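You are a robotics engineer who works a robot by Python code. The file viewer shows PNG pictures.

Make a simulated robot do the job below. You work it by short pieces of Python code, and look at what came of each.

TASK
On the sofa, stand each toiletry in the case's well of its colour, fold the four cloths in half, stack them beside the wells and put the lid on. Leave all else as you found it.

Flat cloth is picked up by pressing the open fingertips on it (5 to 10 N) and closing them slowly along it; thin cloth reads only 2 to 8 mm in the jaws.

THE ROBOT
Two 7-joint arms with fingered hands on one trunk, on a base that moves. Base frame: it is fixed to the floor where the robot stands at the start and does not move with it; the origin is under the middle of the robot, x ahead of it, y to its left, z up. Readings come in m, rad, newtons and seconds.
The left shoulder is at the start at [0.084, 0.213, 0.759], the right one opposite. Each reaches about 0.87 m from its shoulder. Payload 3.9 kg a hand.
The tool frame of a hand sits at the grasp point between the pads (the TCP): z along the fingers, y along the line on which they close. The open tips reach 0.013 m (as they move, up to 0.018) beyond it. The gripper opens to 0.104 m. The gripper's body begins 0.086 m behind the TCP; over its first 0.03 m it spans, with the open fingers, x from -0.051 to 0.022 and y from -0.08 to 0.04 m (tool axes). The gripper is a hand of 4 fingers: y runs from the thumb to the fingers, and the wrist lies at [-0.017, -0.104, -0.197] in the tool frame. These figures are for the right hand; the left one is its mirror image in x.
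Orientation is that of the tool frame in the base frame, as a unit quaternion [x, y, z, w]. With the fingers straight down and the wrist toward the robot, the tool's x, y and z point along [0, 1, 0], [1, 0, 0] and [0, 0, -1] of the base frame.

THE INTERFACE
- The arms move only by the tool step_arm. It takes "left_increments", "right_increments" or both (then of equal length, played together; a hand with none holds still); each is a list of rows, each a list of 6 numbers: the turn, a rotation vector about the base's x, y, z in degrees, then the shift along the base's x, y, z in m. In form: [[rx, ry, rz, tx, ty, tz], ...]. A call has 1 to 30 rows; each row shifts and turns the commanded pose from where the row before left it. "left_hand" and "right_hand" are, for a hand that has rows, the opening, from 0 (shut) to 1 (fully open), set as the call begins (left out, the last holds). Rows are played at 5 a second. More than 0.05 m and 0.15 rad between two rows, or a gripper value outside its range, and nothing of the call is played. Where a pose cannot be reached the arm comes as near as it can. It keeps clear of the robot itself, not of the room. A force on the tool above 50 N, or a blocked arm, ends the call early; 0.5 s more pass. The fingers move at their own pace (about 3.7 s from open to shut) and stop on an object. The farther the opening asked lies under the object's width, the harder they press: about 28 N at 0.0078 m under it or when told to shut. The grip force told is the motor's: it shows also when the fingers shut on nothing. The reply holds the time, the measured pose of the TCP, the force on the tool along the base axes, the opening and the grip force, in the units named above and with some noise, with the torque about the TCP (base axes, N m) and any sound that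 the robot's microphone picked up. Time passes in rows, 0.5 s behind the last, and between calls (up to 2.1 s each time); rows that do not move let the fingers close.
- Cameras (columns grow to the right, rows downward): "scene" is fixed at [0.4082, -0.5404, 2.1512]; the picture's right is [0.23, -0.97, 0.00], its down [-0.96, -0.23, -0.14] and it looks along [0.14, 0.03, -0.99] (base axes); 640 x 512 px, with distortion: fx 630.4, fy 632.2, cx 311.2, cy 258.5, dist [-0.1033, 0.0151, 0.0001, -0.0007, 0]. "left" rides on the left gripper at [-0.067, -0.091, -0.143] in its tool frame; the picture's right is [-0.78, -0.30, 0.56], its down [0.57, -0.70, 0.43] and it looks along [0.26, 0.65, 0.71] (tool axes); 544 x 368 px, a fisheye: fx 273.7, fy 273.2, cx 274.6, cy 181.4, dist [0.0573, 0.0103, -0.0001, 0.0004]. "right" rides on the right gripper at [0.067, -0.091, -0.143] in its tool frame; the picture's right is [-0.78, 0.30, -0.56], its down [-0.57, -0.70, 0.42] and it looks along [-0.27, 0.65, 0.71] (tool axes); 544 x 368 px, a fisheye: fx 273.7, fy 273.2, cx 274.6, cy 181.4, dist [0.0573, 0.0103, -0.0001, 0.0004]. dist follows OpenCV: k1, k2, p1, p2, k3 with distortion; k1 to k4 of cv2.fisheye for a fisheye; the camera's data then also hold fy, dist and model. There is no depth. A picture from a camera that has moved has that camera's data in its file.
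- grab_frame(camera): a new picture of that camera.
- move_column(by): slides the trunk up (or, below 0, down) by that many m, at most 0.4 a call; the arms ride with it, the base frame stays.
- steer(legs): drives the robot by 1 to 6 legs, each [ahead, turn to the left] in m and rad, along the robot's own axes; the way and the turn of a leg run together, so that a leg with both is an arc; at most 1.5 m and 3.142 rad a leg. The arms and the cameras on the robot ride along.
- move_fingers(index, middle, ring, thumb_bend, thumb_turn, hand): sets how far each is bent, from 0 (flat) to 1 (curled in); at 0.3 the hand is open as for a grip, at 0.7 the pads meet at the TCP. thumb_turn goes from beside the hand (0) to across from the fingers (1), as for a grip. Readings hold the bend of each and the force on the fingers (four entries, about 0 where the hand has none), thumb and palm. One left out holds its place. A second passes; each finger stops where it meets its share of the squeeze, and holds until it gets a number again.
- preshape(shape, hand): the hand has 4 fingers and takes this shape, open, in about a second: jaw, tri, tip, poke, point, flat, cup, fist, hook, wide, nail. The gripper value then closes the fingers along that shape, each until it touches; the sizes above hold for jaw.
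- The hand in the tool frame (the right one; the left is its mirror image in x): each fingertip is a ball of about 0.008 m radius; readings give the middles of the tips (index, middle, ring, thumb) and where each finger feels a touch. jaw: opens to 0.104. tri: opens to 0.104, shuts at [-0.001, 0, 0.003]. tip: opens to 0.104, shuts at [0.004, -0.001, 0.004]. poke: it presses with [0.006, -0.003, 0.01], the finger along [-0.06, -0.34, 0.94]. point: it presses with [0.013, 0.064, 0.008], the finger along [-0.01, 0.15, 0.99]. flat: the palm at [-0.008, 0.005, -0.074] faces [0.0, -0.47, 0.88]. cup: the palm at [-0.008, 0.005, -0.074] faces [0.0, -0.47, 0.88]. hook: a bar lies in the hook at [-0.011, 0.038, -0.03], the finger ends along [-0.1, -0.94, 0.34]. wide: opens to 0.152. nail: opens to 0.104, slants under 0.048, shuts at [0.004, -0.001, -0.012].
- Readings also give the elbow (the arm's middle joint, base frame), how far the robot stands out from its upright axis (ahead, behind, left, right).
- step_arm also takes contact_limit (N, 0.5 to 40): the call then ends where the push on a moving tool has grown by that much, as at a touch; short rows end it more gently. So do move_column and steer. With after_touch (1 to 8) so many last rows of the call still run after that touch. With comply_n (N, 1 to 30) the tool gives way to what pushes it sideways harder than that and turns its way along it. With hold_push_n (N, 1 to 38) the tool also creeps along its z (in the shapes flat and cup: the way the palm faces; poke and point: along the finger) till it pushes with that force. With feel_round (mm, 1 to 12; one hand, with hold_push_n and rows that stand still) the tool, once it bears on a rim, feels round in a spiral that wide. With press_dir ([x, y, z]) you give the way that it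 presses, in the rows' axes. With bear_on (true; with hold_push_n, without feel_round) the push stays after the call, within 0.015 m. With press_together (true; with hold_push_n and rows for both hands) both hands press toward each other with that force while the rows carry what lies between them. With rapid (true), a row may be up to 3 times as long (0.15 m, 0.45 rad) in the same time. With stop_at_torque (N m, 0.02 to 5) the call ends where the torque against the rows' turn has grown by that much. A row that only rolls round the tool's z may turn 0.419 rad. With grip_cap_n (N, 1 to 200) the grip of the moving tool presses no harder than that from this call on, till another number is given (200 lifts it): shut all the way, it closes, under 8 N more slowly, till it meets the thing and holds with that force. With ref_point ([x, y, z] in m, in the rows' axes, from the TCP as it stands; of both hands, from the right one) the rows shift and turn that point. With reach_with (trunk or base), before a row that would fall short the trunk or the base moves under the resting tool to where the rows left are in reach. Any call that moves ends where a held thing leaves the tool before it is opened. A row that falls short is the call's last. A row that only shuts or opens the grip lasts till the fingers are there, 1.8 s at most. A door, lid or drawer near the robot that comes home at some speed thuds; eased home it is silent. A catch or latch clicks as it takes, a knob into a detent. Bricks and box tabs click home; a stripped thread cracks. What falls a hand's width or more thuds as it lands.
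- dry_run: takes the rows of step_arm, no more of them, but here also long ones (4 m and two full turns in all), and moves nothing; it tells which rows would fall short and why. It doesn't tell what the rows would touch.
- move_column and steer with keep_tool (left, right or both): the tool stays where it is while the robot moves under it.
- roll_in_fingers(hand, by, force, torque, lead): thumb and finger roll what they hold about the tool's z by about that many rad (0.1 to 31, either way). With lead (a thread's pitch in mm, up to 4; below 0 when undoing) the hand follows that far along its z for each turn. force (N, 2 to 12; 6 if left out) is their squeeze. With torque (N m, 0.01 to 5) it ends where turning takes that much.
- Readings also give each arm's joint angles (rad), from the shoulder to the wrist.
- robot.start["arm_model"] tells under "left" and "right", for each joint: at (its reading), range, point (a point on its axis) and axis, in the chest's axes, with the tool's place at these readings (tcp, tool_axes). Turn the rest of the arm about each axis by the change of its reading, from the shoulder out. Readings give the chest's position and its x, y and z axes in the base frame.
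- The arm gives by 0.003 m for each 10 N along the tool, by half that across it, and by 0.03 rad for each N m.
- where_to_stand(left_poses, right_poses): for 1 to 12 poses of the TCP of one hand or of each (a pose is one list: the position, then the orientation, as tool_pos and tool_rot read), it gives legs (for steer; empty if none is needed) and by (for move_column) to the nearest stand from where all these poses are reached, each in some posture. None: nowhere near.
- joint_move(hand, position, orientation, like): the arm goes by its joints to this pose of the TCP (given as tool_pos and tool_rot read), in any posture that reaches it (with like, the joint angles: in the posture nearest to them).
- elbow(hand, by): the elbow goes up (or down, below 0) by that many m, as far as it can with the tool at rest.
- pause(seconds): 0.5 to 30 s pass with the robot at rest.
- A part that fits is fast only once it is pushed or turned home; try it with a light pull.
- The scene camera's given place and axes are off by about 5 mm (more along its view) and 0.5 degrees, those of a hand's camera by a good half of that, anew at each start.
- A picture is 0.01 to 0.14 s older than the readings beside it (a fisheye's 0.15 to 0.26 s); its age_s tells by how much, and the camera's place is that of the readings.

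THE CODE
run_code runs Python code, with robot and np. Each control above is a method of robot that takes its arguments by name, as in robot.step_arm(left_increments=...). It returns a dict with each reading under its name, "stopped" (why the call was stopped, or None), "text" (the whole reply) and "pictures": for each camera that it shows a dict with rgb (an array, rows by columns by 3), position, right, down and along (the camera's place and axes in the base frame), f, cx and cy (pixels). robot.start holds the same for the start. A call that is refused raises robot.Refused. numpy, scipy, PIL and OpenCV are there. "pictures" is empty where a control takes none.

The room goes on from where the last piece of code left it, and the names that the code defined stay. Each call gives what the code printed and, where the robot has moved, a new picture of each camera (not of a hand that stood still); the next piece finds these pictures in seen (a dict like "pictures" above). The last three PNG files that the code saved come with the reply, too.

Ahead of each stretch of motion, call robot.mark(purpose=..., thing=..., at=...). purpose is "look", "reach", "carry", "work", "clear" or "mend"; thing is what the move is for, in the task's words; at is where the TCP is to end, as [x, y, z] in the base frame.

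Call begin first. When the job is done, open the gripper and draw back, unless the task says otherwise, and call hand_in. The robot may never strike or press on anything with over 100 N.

Request:
begin()

```text
The code runs in /workdir/runs/start0.
time: 0.0
left_tool_pos: [0.5772, -0.0666, 0.9795]
left_tool_rot: [0.709, 0.705, 0.003, -0.003]
left_force: [0.0, 0.0, 0.0]
left_ft_torque: [0.0, 0.0, 0.0]
left_finger_gap: 0.1037
left_gripper_force: 0.0
left_shape: jaw
left_bend: [0.3, 0.3, 0.3, 0.3, 0.98]
left_finger forces: [0.0, 0.0, 0.0, 0.1, 0.1, 0.0]
left_fingertips: [[-0.0124, 0.0591, 0.0031], [0.0109, 0.0604, 0.0046], [0.0342, 0.06, 0.0009], [-0.0001, -0.0599, 0.0011]]
left_joint angles: [2.389, 0.325, -1.278, 0.264, -1.588, 1.733, -2.688]
left_elbow: [0.2761, 0.1281, 0.9599]
right_tool_pos: [0.3285, -0.4774, 0.6818]
right_tool_rot: [0.707, 0.707, 0.003, -0.003]
right_force: [0.0, 0.0, 0.0]
right_ft_torque: [0.0, 0.0, 0.0]
right_finger_gap: 0.1037
right_gripper_force: 0.0
right_shape: jaw
right_bend: [0.3, 0.3, 0.3, 0.3, 0.98]
right_finger forces: [0.0, 0.0, 0.0, 0.1, 0.1, 0.0]
right_fingertips: [[0.0113, 0.0586, 0.0029], [-0.0111, 0.0596, 0.0039], [-0.0352, 0.0595, 0.0001], [0.0003, -0.0595, 0.0006]]
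right_joint angles: [-0.663, 1.096, 1.299, 2.356, 1.627, -1.611, 0.23]
right_elbow: [-0.0482, -0.4819, 0.6549]
trunk travel left (down, up): [-0.178, 0.762]
robot x, y, heading: [0.0031, -0.0028, -0.002]
stands out: [0.66, 0.24, 0.29, 0.54]
chest position: [0.0001, -0.0, 0.725]
chest axes: [[1.0, 0.0, -0.0001], [0.0, 1.0, 0.0002], [0.0001, -0.0002, 1.0]]
at 0 s; pictures: scene, right, left
```

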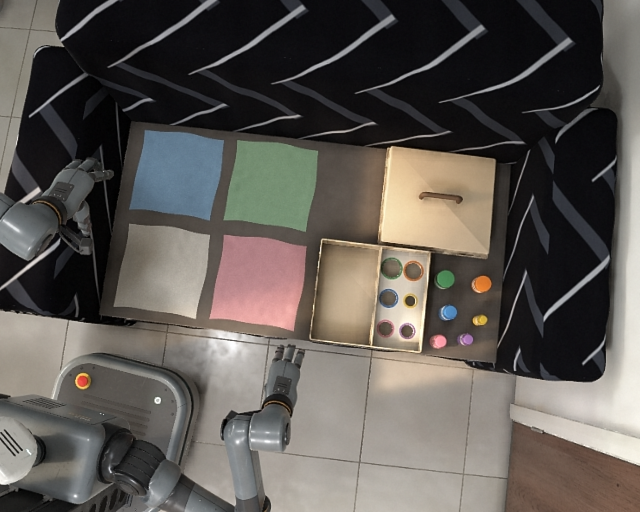

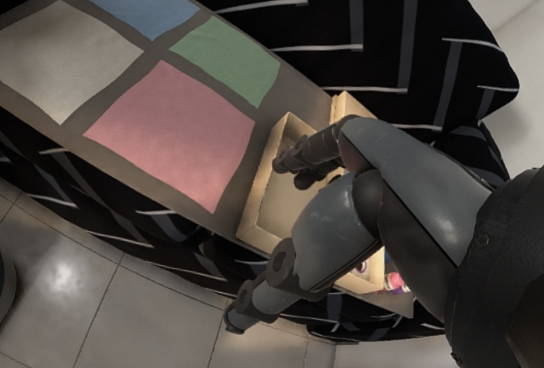

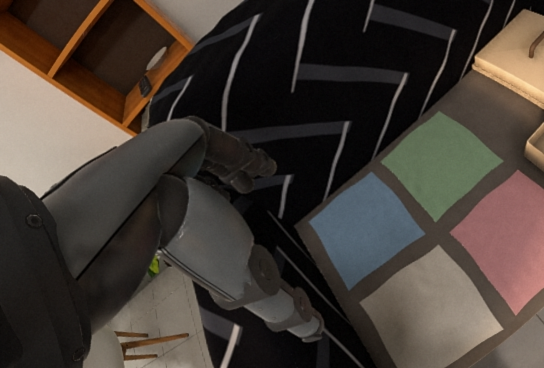

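```python
import cv2, json
from PIL import Image
print(robot.start.keys())
for k,v in robot.start['pictures'].items():
    print(k,{a:(b if a!='rgb' else b.shape) for a,b in v.items()})
print(robot.start['arm_model'])
P0=robot.start['pictures']
def save(im,name,crop=None,s=3):
    if crop is not None:
        x0,y0,x1,y1=crop; im=im[y0:y1,x0:x1]
    im=cv2.resize(im,None,fx=s,fy=s,interpolation=cv2.INTER_CUBIC)
    Image.fromarray(im).save(name)
save(P0['scene']['rgb'],'a.png',(290,130,530,380),5)
save(P0['scene']['rgb'],'b.png',(90,110,330,350),5)
save(P0['right']['rgb'],'c.png',None,2.5)
print([m for m in dir(robot) if not m.startswith('_')])
```

```text
dict_keys(['stopped', 'text', 'time', 'left_tool_pos', 'left_tool_rot', 'left_force', 'left_ft_torque', 'left_finger_gap', 'left_gripper_force', 'left_shape', 'left_bend', 'left_finger forces', 'left_fingertips', 'left_joint angles', 'left_elbow', 'right_tool_pos', 'right_tool_rot', 'right_force', 'right_ft_torque', 'right_finger_gap', 'right_gripper_force', 'right_shape', 'right_bend', 'right_finger forces', 'right_fingertips', 'right_joint angles', 'right_elbow', 'trunk travel left (down, up)', 'robot x, y, heading', 'stands out', 'chest position', 'chest axes', 'pictures', 'arm_model'])
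scene {'position': array([ 0.4082, -0.5404,  2.1512]), 'right': array([ 0.2324, -0.9726,  0.    ]), 'down': array([-0.9627, -0.23  , -0.1422]), 'along': array([ 0.1383,  0.033 , -0.9898]), 'f': 630.4, 'cx': 311.2, 'cy': 258.5, 'fy': 632.2, 'dist': array([-1.033e-01,  1.510e-02,  1.000e-04, -7.000e-04,  0.000e+00]), 'model': 'radial', 'age_s': 0.031, 'rgb': (512, 640, 3)}
right {'position': array([ 0.2369, -0.4114,  0.8255]), 'right': array([ 0.2954, -0.7813,  0.5499]), 'down': array([-0.7022, -0.5678, -0.4296]), 'along': array([ 0.6478, -0.2593, -0.7164]), 'f': 273.7, 'cx': 274.6, 'cy': 181.4, 'fy': 273.2, 'dist': array([ 0.0573,  0.0103, -0.0001,  0.0004]), 'model': 'fisheye', 'age_s': 0.215, 'rgb': (368, 544, 3)}
left {'position': array([ 0.4861, -0.1346,  1.1221]), 'right': array([-0.2995, -0.7693, -0.5644]), 'down': array([-0.6981,  0.58  , -0.4198]), 'along': array([ 0.6503,  0.2683, -0.7107]), 'f': 273.7, 'cx': 274.6, 'cy': 181.4, 'fy': 273.2, 'dist': array([ 0.0573,  0.0103, -0.0001,  0.0004]), 'model': 'fisheye', 'age_s': 0.218, 'rgb': (368, 544, 3)}
{'left': {'at': [2.38866, 0.32515, -1.27776, 0.26442, -1.58808, 1.73311, -2.68798], 'range': [[-1.15192, 2.96706], [-0.40143, 2.56563], [-2.56563, 2.56563], [0.03491, 2.51327], [-2.86234, 2.86234], [-2.00713, 2.00713], [-3.00197, 3.00197]], 'point': [[0.0699, 0.1537, 0.0], [0.084, 0.2127, 0.034], [0.1433, 0.1961, 0.0951], [0.2758, 0.1282, 0.2354], [0.3532, 0.1068, 0.315], [0.4725, -0.0504, 0.4513], [0.5056, -0.0502, 0.4073]], 'axis': [[0.0, -0.9554, -0.2953], [-0.7297, -0.202, 0.6532], [-0.6835, 0.1915, -0.7044], [0.7036, -0.0841, -0.7056], [-0.609, 0.4404, -0.6597], [0.3541, 0.8952, 0.2707], [-0.602, -0.0033, 0.7985]], 'slides': [False, False, False, False, False, False, False], 'tcp': [0.5769, -0.0661, 0.2546], 'tool_axes':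 [[0.0046, 1.0, 0.0077], [1.0, -0.0046, 0.0003], [0.0003, 0.0077, -1.0]]}, 'right': {'at': [-0.66288, 1.09624, 1.2987, 2.35637, 1.62717, -1.61094, 0.22969], 'range': [[-1.15192, 2.96706], [-0.40143, 2.56563], [-2.56563, 2.56563], [0.03491, 2.51327], [-2.86234, 2.86234], [-2.00713, 2.00713], [-3.00197, 3.00197]], 'point': [[0.0699, -0.1534, 0.0001], [0.0573, -0.2216, 0.0043], [0.02, -0.295, -0.0231], [-0.0482, -0.4821, -0.0703], [0.0383, -0.4868, 0.0024], [0.2241, -0.4954, 0.1537], [0.2571, -0.4951, 0.1098]], 'axis': [[0.0, -0.9553, 0.2957], [-0.7883, 0.182, 0.5878], [-0.4304, -0.8458, -0.3154], [-0.6411, 0.0404, 0.7664], [0.7536, 0.2221, 0.6187], [0.1811, -0.9749, 0.1294], [0.6011, 0.0056, -0.7991]], 'slides': [False, False, False, False, False, False, False], 'tcp': [0.3284, -0.4772, -0.0428], 'tool_axes': [[0.0008, 1.0, 0.0076], [1.0, -0.0008, -0.0009], [-0.0009, 0.0076, -1.0]]}}
['Refused', 'start']
at 0 s; pictures: a.png, b.png, c.png
```

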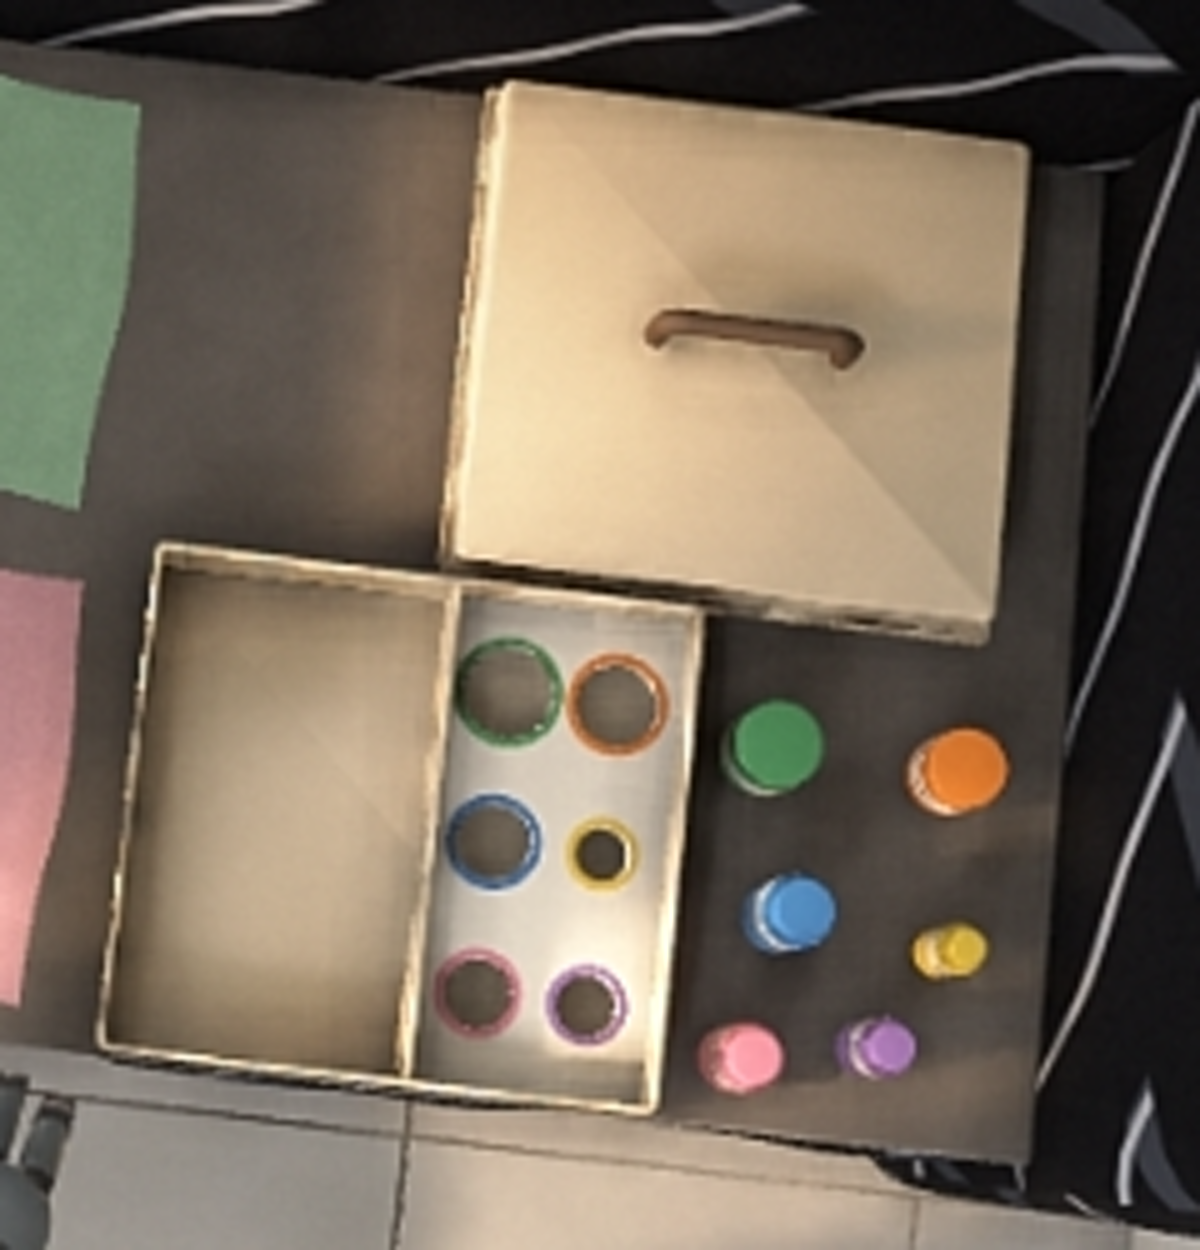

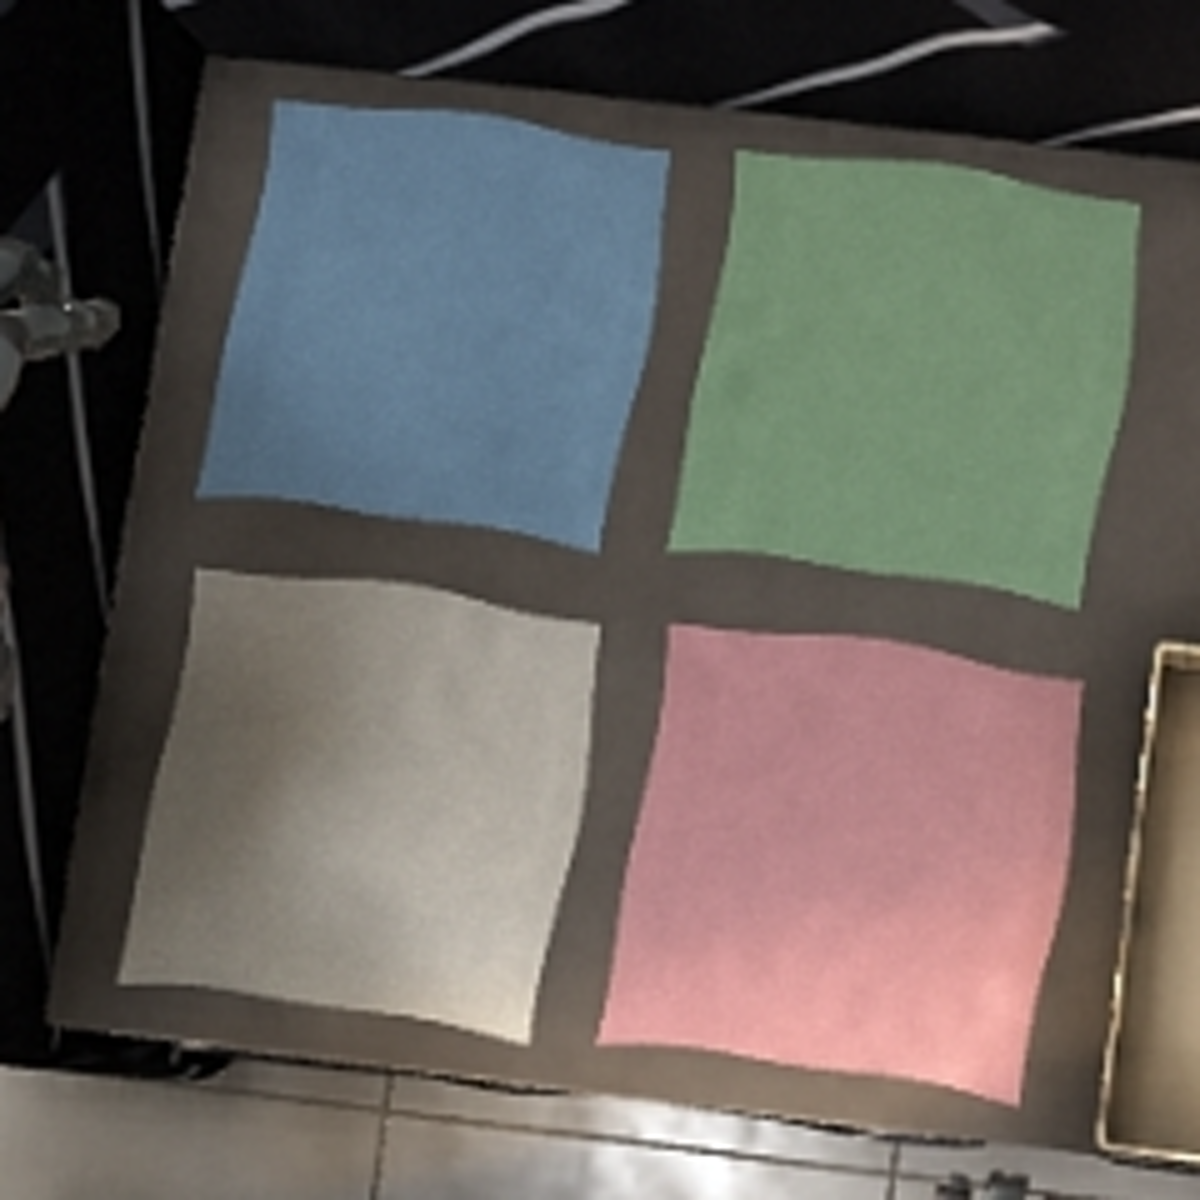

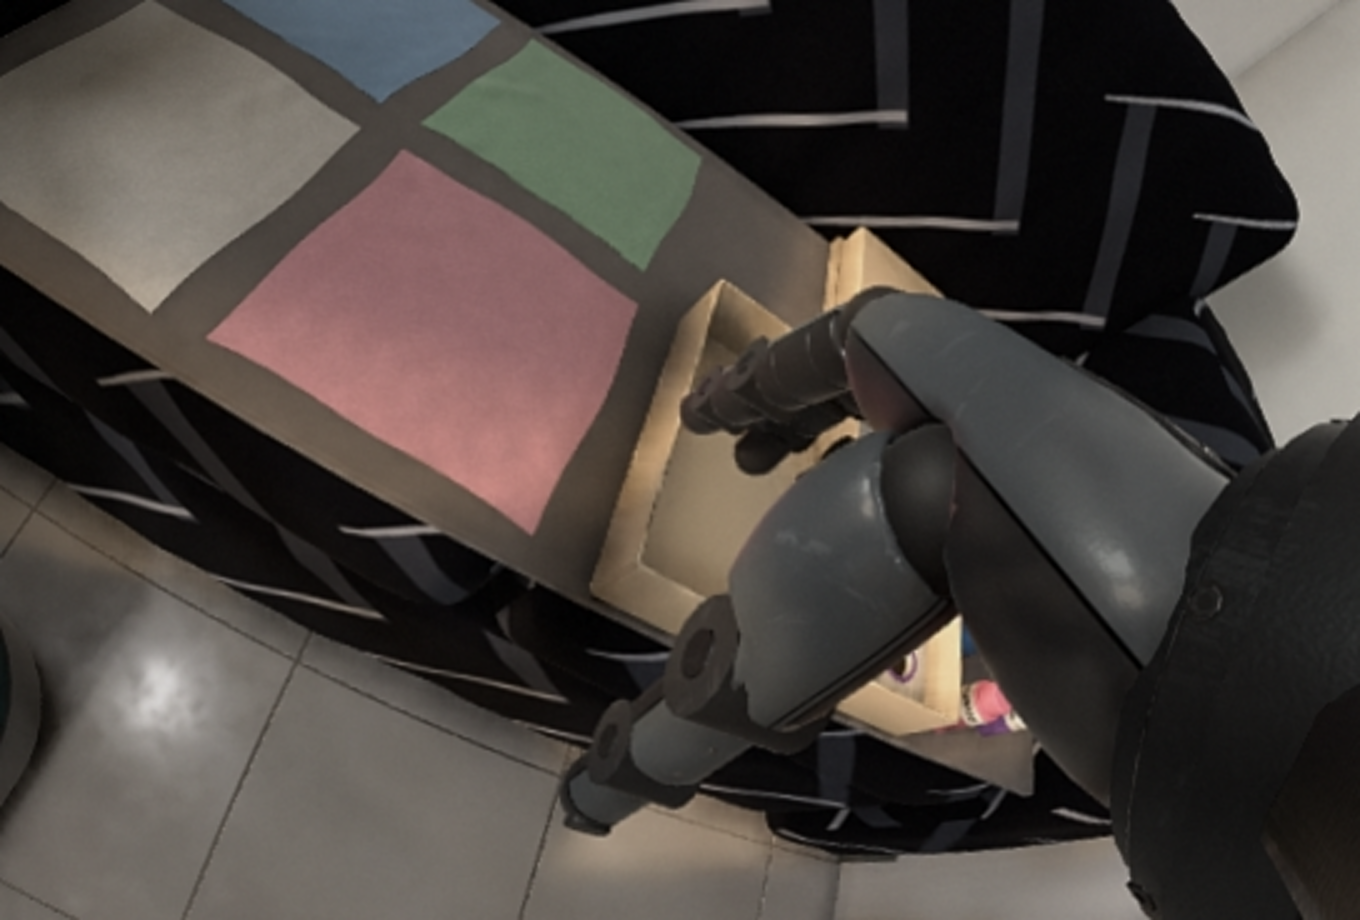

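```python
from scipy.spatial.transform import Rotation as Rot
from scipy.optimize import least_squares
np.set_printoptions(precision=4,suppress=True,linewidth=160)
def Kof(c): return np.array([[c['f'],0,c['cx']],[0,c['fy'],c['cy']],[0,0,1.]])
def Rof(c): return np.array([c['right'],c['down'],c['along']],float)
def ray(c,uv):
    uv=np.array(uv,float).reshape(-1,1,2)
    if c['model']=='fisheye': n=cv2.fisheye.undistortPoints(uv,Kof(c),np.array(c['dist'],float))
    else: n=cv2.undistortPointsIter(uv,Kof(c),np.array(c['dist'],float),None,None,(3,50,1e-9))
    n=n.reshape(-1,2); d=np.c_[n,np.ones(len(n))]@Rof(c)
    return d/np.linalg.norm(d,axis=1,keepdims=True)
def onz(c,uv,z):
    d=ray(c,uv); p=np.array(c['position']); t=(z-p[2])/d[:,2]
    return np.squeeze(p+d*t[:,None])
def proj(c,P):
    P=np.array(P,float).reshape(-1,3); q=(P-np.array(c['position']))@Rof(c).T
    if c['model']=='fisheye':
        r=np.hypot(q[:,0],q[:,1])+1e-12; th=np.arctan2(r,q[:,2]); k=c['dist']
        td=th*(1+k[0]*th**2+k[1]*th**4+k[2]*th**6+k[3]*th**8)
        return np.squeeze(np.c_[c['f']*td*q[:,0]/r+c['cx'],c['fy']*td*q[:,1]/r+c['cy']])
    uv,_=cv2.projectPoints(q.reshape(-1,1,3),np.zeros(3),np.zeros(3),Kof(c),np.array(c['dist'],float))
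    return np.squeeze(uv.reshape(-1,2))
def tri(obs):
    A=np.zeros((3,3));b=np.zeros(3)
    for c,uv in obs:
        d=ray(c,uv)[0];M=np.eye(3)-np.outer(d,d);A+=M;b+=M@np.array(c['position'])
    X=np.linalg.solve(A,b)
    return X,[np.round(proj(c,X)-np.array(uv),1) for c,uv in obs]
def px(x,y,crop,s): return ((x+.5)/s-.5+crop[0],(y+.5)/s-.5+crop[1])
S=P0['scene'];R_=P0['right'];L_=P0['left']
cb=(90,110)
pts={'pinkFL':((669,624),(403,149)),'pinkFR':((1084,681),(639,305)),'pinkNR':((1020,1107),(533,535)),'pinkNL':((596,1044),(206,339)),
'greyFR':((600,625),(361,128)),'greyNR':((529,1046),(151,313)),'greenNL':((667,550),(422,124)),'greenNR':((1080,610),(642,271)),'greenFR':((1141,205),(702,157)),'blueNR':((599,552),(381,102))}
for k,(a,b) in pts.items():
    print(k,*tri([(S,px(*a,cb,5)),(R_,px(*b,(0,0),2.5))]))
ca=(290,130)
print('caseFL',*tri([(S,px(160,545,ca,5)),(R_,px(722,280,(0,0),2.5))]))
print('caseNL',*tri([(S,px(100,1047,ca,5)),(R_,px(640,565,(0,0),2.5))]))
print('caseNR',*tri([(S,px(655,1110,ca,5)),(R_,px(955,712,(0,0),2.5))]))
print('lidFL',*tri([(S,px(507,81,ca,5)),(R_,px(862,228,(0,0),2.5))]))
print('boardNR',*tri([(S,px(1030,1160,ca,5)),(R_,px(1031,795,(0,0),2.5))]))
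save(L_['rgb'],'a.png',(272,0,544,368),4)
save(R_['rgb'],'b.png',(220,70,440,330),5)
```

```text
pinkFL [ 0.6516 -0.231   0.4615] [array([-1.8,  0.1]), array([2.1, 1.2])]
pinkFR [ 0.6771 -0.459   0.4531] [array([-1.3, -0.6]), array([1.3, 1.4])]
pinkNR [ 0.4459 -0.4788  0.4452] [array([-1.4, -1. ]), array([1.8, 2.3])]
pinkNL [ 0.4207 -0.2506  0.4633] [array([-1.8,  0.5]), array([3.3, 0.9])]
greyFR [ 0.6418 -0.1949  0.4629] [array([-1.7,  0.3]), array([2.2, 1.1])]
greyNR [ 0.4105 -0.2169  0.4684] [array([-1.8,  0.8]), array([3.6, 0.6])]
greenNL [ 0.6915 -0.2203  0.4608] [array([-1.4,  0.1]), array([1.6, 1. ])]
greenNR [ 0.7146 -0.4464  0.4544] [array([-1.8, -0.7]), array([1.7, 1.8])]
greenFR [ 0.9444 -0.4273  0.4582] [array([-1.4, -0.4]), array([1.1, 1.1])]
blueNR [ 0.6807 -0.1841  0.4639] [array([-1.7,  0.2]), array([2.1, 1.1])]
caseFL [ 0.6958 -0.4971  0.5122] [array([-1. , -0.5]), array([1. , 1.2])]
caseNL [ 0.4337 -0.5284  0.5066] [array([-0.6, -0.6]), array([0.8, 1.4])]
caseNR [ 0.4706 -0.8166  0.5041] [array([-0.5, -1.4]), array([0.6, 1.9])]
lidFL [ 0.9917 -0.6238  0.4994] [array([-0.5, -0.3]), array([0.3, 0.4])]
boardNR [ 0.4874 -1.0368  0.4384] [array([0.2, 0.9]), array([-0.2, -1. ])]
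at 0 s; pictures: a.png, b.png
```

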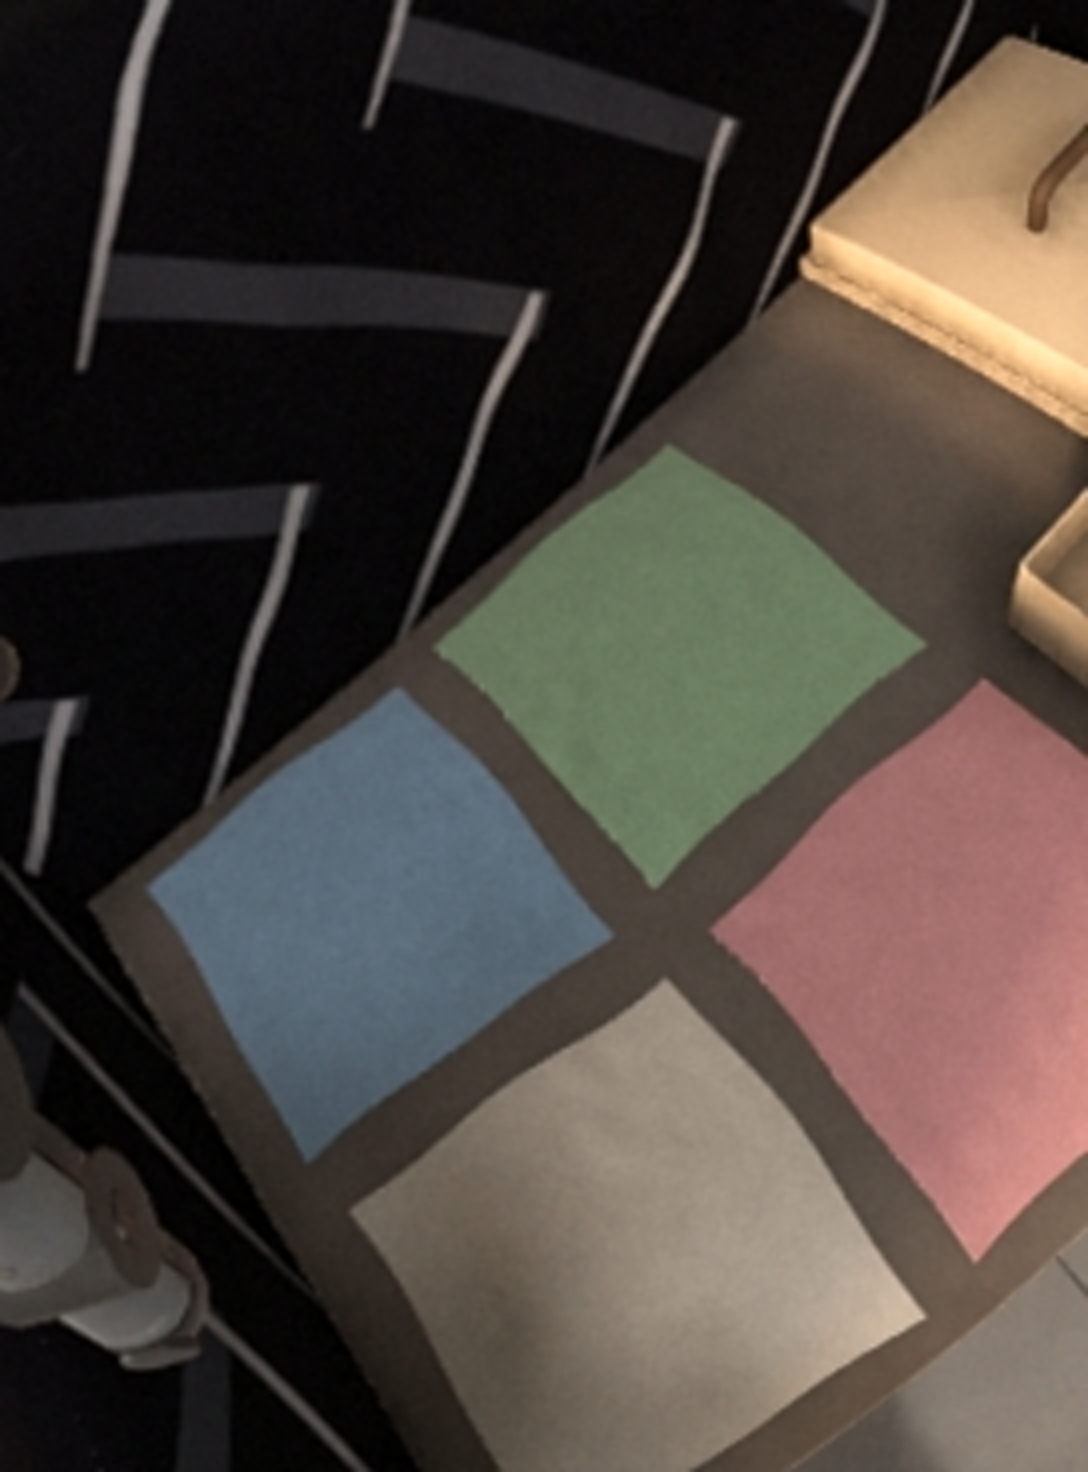

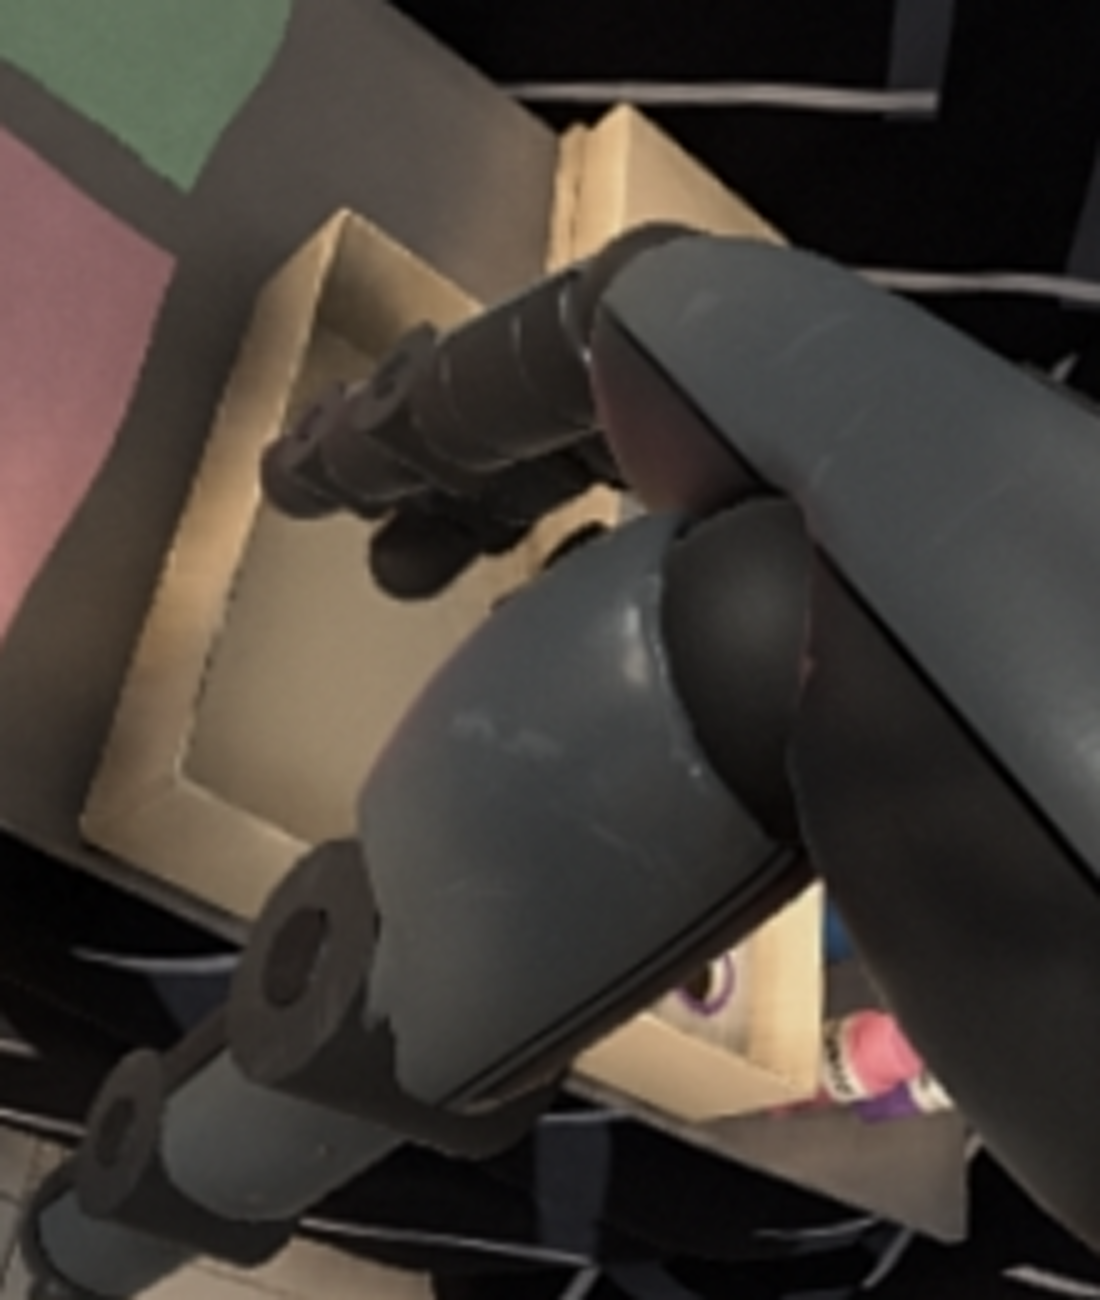

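```python
def adj(c,p):
    d=dict(c); Rm=Rot.from_rotvec(p[:3]).as_matrix()
    d['position']=np.array(c['position'])+p[3:6]
    for k in('right','down','along'): d[k]=Rm@np.array(c[k])
    return d
sb=lambda x,y:px(x,y,cb,5); sa=lambda x,y:px(x,y,ca,5); rr=lambda x,y:px(x,y,(0,0),2.5); ll=lambda x,y:px(x,y,(272,0),4); rb=lambda x,y:px(x,y,(220,70),5)
OB={'pinkFL':dict(s=sb(669,624),r=rr(403,149),l=ll(709,931)),
'pinkFR':dict(s=sb(1084,681),r=rr(639,305),l=ll(984,677)),
'pinkNR':dict(s=sb(1020,1107),r=rr(533,535)),
'pinkNL':dict(s=sb(596,1044),r=rr(206,339),l=ll(976,1265)),
'greyFR':dict(s=sb(600,625),r=rr(361,128),l=ll(666,977)),
'greyNR':dict(s=sb(529,1046),r=rr(151,313),l=ll(928,1317)),
'greyFL':dict(s=sb(196,569),l=ll(350,1212)),
'greenNL':dict(s=sb(667,550),r=rr(422,124),l=ll(654,890)),
'greenNR':dict(s=sb(1080,610),r=rr(642,271),l=ll(928,645)),
'greenFR':dict(s=sb(1141,205),r=rr(702,157),l=ll(668,443)),
'greenFL':dict(s=sb(736,150),r=rr(533,39),l=ll(433,650)),
'blueNR':dict(s=sb(599,552),r=rr(381,102),l=ll(614,935)),
'blueFR':dict(s=sb(669,152),r=rr(501,21),l=ll(399,686)),
'blueFL':dict(s=sb(275,100),l=ll(146,889)),
'blueNL':dict(s=sb(196,497),l=ll(306,1164)),
'boardNR':dict(s=sa(1030,1160),r=rb(966,1243)),
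'boardFL':dict(s=sb(205,56),l=ll(88,905)),
}
OB2={'caseFL':dict(s=sa(158,543),r=rb(345,207),l=ll(1020,566)),
'caseNL':dict(s=sa(98,1049),r=rb(180,780)),
'caseNR':dict(s=sa(657,1113),r=rb(815,1095)),
'lidFL':dict(s=sa(507,80),r=rb(625,102),l=ll(812,224)),
'lidFR':dict(s=sa(1030,146),l=ll(1012,36))}
cams=dict(s=S,r=R_,l=L_)
def unpack(x):
    C={k:adj(cams[k],x[6*i:6*i+6]) for i,k in enumerate('srl')}
    h=x[18];pts={};i=19
    for k in OB: pts[k]=np.r_[x[i:i+2],h-(0.002 if 'board' in k else 0)];i+=2
    for k in OB2: pts[k]=x[i:i+3];i+=3
    return C,pts
def res(x):
    C,pts=unpack(x);r=[]
    for k,o in {**OB,**OB2}.items():
        for c,uv in o.items(): r+=list((proj(C[c],pts[k])-uv)/0.4)
    r+=list(x[0:3]/0.008)+list(x[3:6]/0.005)
    for i in(6,12): r+=list(x[i:i+3]/0.006)+list(x[i+3:i+6]/0.004)
    return np.array(r)
x0=np.r_[np.zeros(18),0.455,np.concatenate([onz(S,o['s'],0.455)[:2] for o in OB.values()]),np.concatenate([onz(S,o['s'],0.5) for o in OB2.values()])]
f=least_squares(res,x0);C,PT=unpack(f.x);print(f.cost,f.x[:18].reshape(3,6),f.x[18])
for k,v in PT.items():print(k,v,[np.round(proj(C[c],v)-uv,1) for c,uv in {**OB,**OB2}[k].items()])
SADJ=f.x[:6].copy();Sc=C['s']
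for n,p,z in [('greyNL',sb(118,983),.455),('boardNL',sb(47,1022),.455),('boardFR',sa(1105,175),.455),('caseFR',sa(706,607),.51),('lidNL',sa(455,555),.5),('lidNR',sa(993,617),.5),('divF',sa(456,585),.51),('divN',sa(405,1078),.51)]:
    print(n,onz(Sc,p,z))
```

```text
21.1552129069038 [[ 0.0057  0.0037 -0.0058 -0.0022 -0.0007  0.    ]
 [-0.0084  0.0031  0.002  -0.0021  0.0005  0.0024]
 [-0.0051 -0.0022  0.0041  0.0035 -0.0001 -0.0024]] 0.46158658427365684
pinkFL [ 0.6467 -0.228   0.4616] [array([ 0., -0.]), array([-0.1, -0. ]), array([ 0.1, -0. ])]
pinkFR [ 0.6669 -0.4557  0.4616] [array([-0.1,  0. ]), array([-0. , -0.2]), array([ 0.2, -0.1])]
pinkNR [ 0.4365 -0.4744  0.4616] [array([-0.1, -0.3]), array([0. , 0.2])]
pinkNL [ 0.4162 -0.2465  0.4616] [array([0.3, 0.2]), array([-0.3, -0.3]), array([ 0.1, -0.2])]
greyFR [ 0.6381 -0.1917  0.4616] [array([ 0.2, -0.2]), array([0.2, 0. ]), array([-0.1,  0.4])]
greyNR [ 0.4074 -0.2111  0.4616] [array([ 0.2, -0. ]), array([0.1, 0.2]), array([-0.3,  0.2])]
greyFL [0.6173 0.0354 0.4616] [array([0. , 0.1]), array([-0.1, -0. ])]
greenNL [ 0.6861 -0.2172  0.4616] [array([0.2, 0. ]), array([-0.4, -0.5]), array([ 0.4, -0.4])]
greenNR [ 0.7046 -0.4435  0.4616] [array([-0.5, -0.1]), array([0.4, 0.4]), array([-0.2,  0.1])]
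greenFR [ 0.9356 -0.4251  0.4616] [array([-0.2, -0.3]), array([0.2, 0.3]), array([0.1, 0.2])]
greenFL [ 0.9151 -0.1979  0.4616] [array([0. , 0.1]), array([-0.3, -0.3]), array([ 0.2, -0.4])]
blueNR [ 0.677  -0.1807  0.4616] [array([ 0.1, -0.1]), array([0.1, 0.3]), array([-0.2,  0.2])]
blueFR [ 0.906  -0.1615  0.4616] [array([0., 0.]), array([0.3, 0.2]), array([-0.3,  0.4])]
blueFL [0.887  0.0657 0.4616] [array([-0.2, -0. ]), array([ 0.2, -0.1])]
blueNL [0.6566 0.0469 0.4616] [array([-0.1, -0. ]), array([ 0.1, -0.1])]
boardNR [ 0.4755 -1.0206  0.4596] [array([0. , 0.7]), array([ 0.1, -0.7])]
boardFL [0.9043 0.1127 0.4596] [array([-0.1, -0. ]), array([ 0.1, -0. ])]
caseFL [ 0.6862 -0.4926  0.5205] [array([0.2, 0.1]), array([-0.2, -0.1]), array([ 0.1, -0.1])]
caseNL [ 0.4225 -0.522   0.5253] [array([0.3, 0.3]), array([-0.1, -0.2])]
caseNR [ 0.4568 -0.8083  0.5188] [array([-0.2, -0.5]), array([0.1, 0.4])]
lidFL [ 0.979  -0.6189  0.5082] [array([-0.1,  0. ]), array([0.1, 0.2]), array([-0.1, -0. ])]
lidFR [ 1.0104 -0.9063  0.5036] [array([0. , 0.2]), array([-0.2, -0.1])]
greyNL [0.388  0.0191 0.455 ]
boardNL [0.3584 0.0519 0.455 ]
boardFR [ 1.0221 -0.9617  0.455 ]
caseFR [ 0.7203 -0.7816  0.51  ]
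lidNL [ 0.7192 -0.6469  0.5   ]
lidNR [ 0.7519 -0.9346  0.5   ]
divF [ 0.7018 -0.6501  0.51  ]
divN [ 0.4444 -0.6792  0.51  ]
at 0 s; pictures: none, as the robot has not moved
```

```python
YAW=np.radians(6.2)
U=np.array([np.cos(YAW),np.sin(YAW),0]);V=np.array([-np.sin(YAW),np.cos(YAW),0]);Z=np.array([0,0,1.])
def W(u,v,z): return u*U+v*V+z*Z
def B(p): p=np.array(p); return np.stack([p@U,p@V,p@Z],-1)
def ortho(c,z,u0,u1,v0,v1,ppm=1000,grid=0.05,name=None):
    nu=int(round((u1-u0)*ppm));nv=int(round((v1-v0)*ppm))
    uu,vv=np.meshgrid(u1-(np.arange(nu)+.5)/ppm,v1-(np.arange(nv)+.5)/ppm,indexing='ij')
    P=uu[...,None]*U+vv[...,None]*V+z*Z
    uv=proj(c,P.reshape(-1,3)).reshape(nu,nv,2).astype(np.float32)
    im=cv2.remap(c['rgb'],uv[...,0],uv[...,1],cv2.INTER_CUBIC)
    if grid:
        o=im.copy()
        for u in np.arange(np.ceil(u0/grid)*grid,u1,grid):
            y=int((u1-u)*ppm);cv2.line(o,(0,y),(nv,y),(0,255,255),1);cv2.putText(im,'%.2f'%u,(0,y-2),0,0.4,(255,255,0),1);cv2.putText(o,'%.2f'%u,(0,y-2),0,0.4,(255,255,0),1)
        for v in np.arange(np.ceil(v0/grid)*grid,v1,grid):
            x=int((v1-v)*ppm);cv2.line(o,(x,0),(x,nu),(0,255,255),1);cv2.putText(im,'%.2f'%v,(x+2,10),0,0.4,(255,255,0),1);cv2.putText(o,'%.2f'%v,(x+2,10),0,0.4,(255,255,0),1)
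        im=cv2.addWeighted(im,0.75,o,0.25,0)
    if name: Image.fromarray(im).save(name)
    return im
ortho(Sc,0.46,0.3,1.0,-1.15,0.1,1100,0.05,'a.png')
g=dict(Sc);g['rgb']=(255*(Sc['rgb']/255.)**0.5).astype(np.uint8)
ortho(g,0.2,-0.45,0.6,-1.4,0.45,750,0.1,'b.png')
save(g['rgb'],'c.png',None,2)
for z in(0,0.1,0.2,0.3): print(z,onz(Sc,[(110,353),(199,405),(55,385),(150,360),(185,372)],z))
```

```text
0 [[ 0.2262  0.1381  0.    ]
 [ 0.1296 -0.2034  0.    ]
 [ 0.0752  0.2978  0.    ]
 [ 0.236  -0.0031  0.    ]
 [ 0.2252 -0.1301  0.    ]]
0.1 [[ 0.2345  0.1066  0.1   ]
 [ 0.1425 -0.2191  0.1   ]
 [ 0.0905  0.2588  0.1   ]
 [ 0.2439 -0.0281  0.1   ]
 [ 0.2336 -0.1492  0.1   ]]
0.2 [[ 0.2429  0.075   0.2   ]
 [ 0.1553 -0.2348  0.2   ]
 [ 0.1059  0.2198  0.2   ]
 [ 0.2518 -0.0531  0.2   ]
 [ 0.242  -0.1683  0.2   ]]
0.3 [[ 0.2513  0.0434  0.3   ]
 [ 0.1682 -0.2505  0.3   ]
 [ 0.1213  0.1808  0.3   ]
 [ 0.2597 -0.0781  0.3   ]
 [ 0.2504 -0.1874  0.3   ]]
at 0 s; pictures: a.png, b.png, c.png
```

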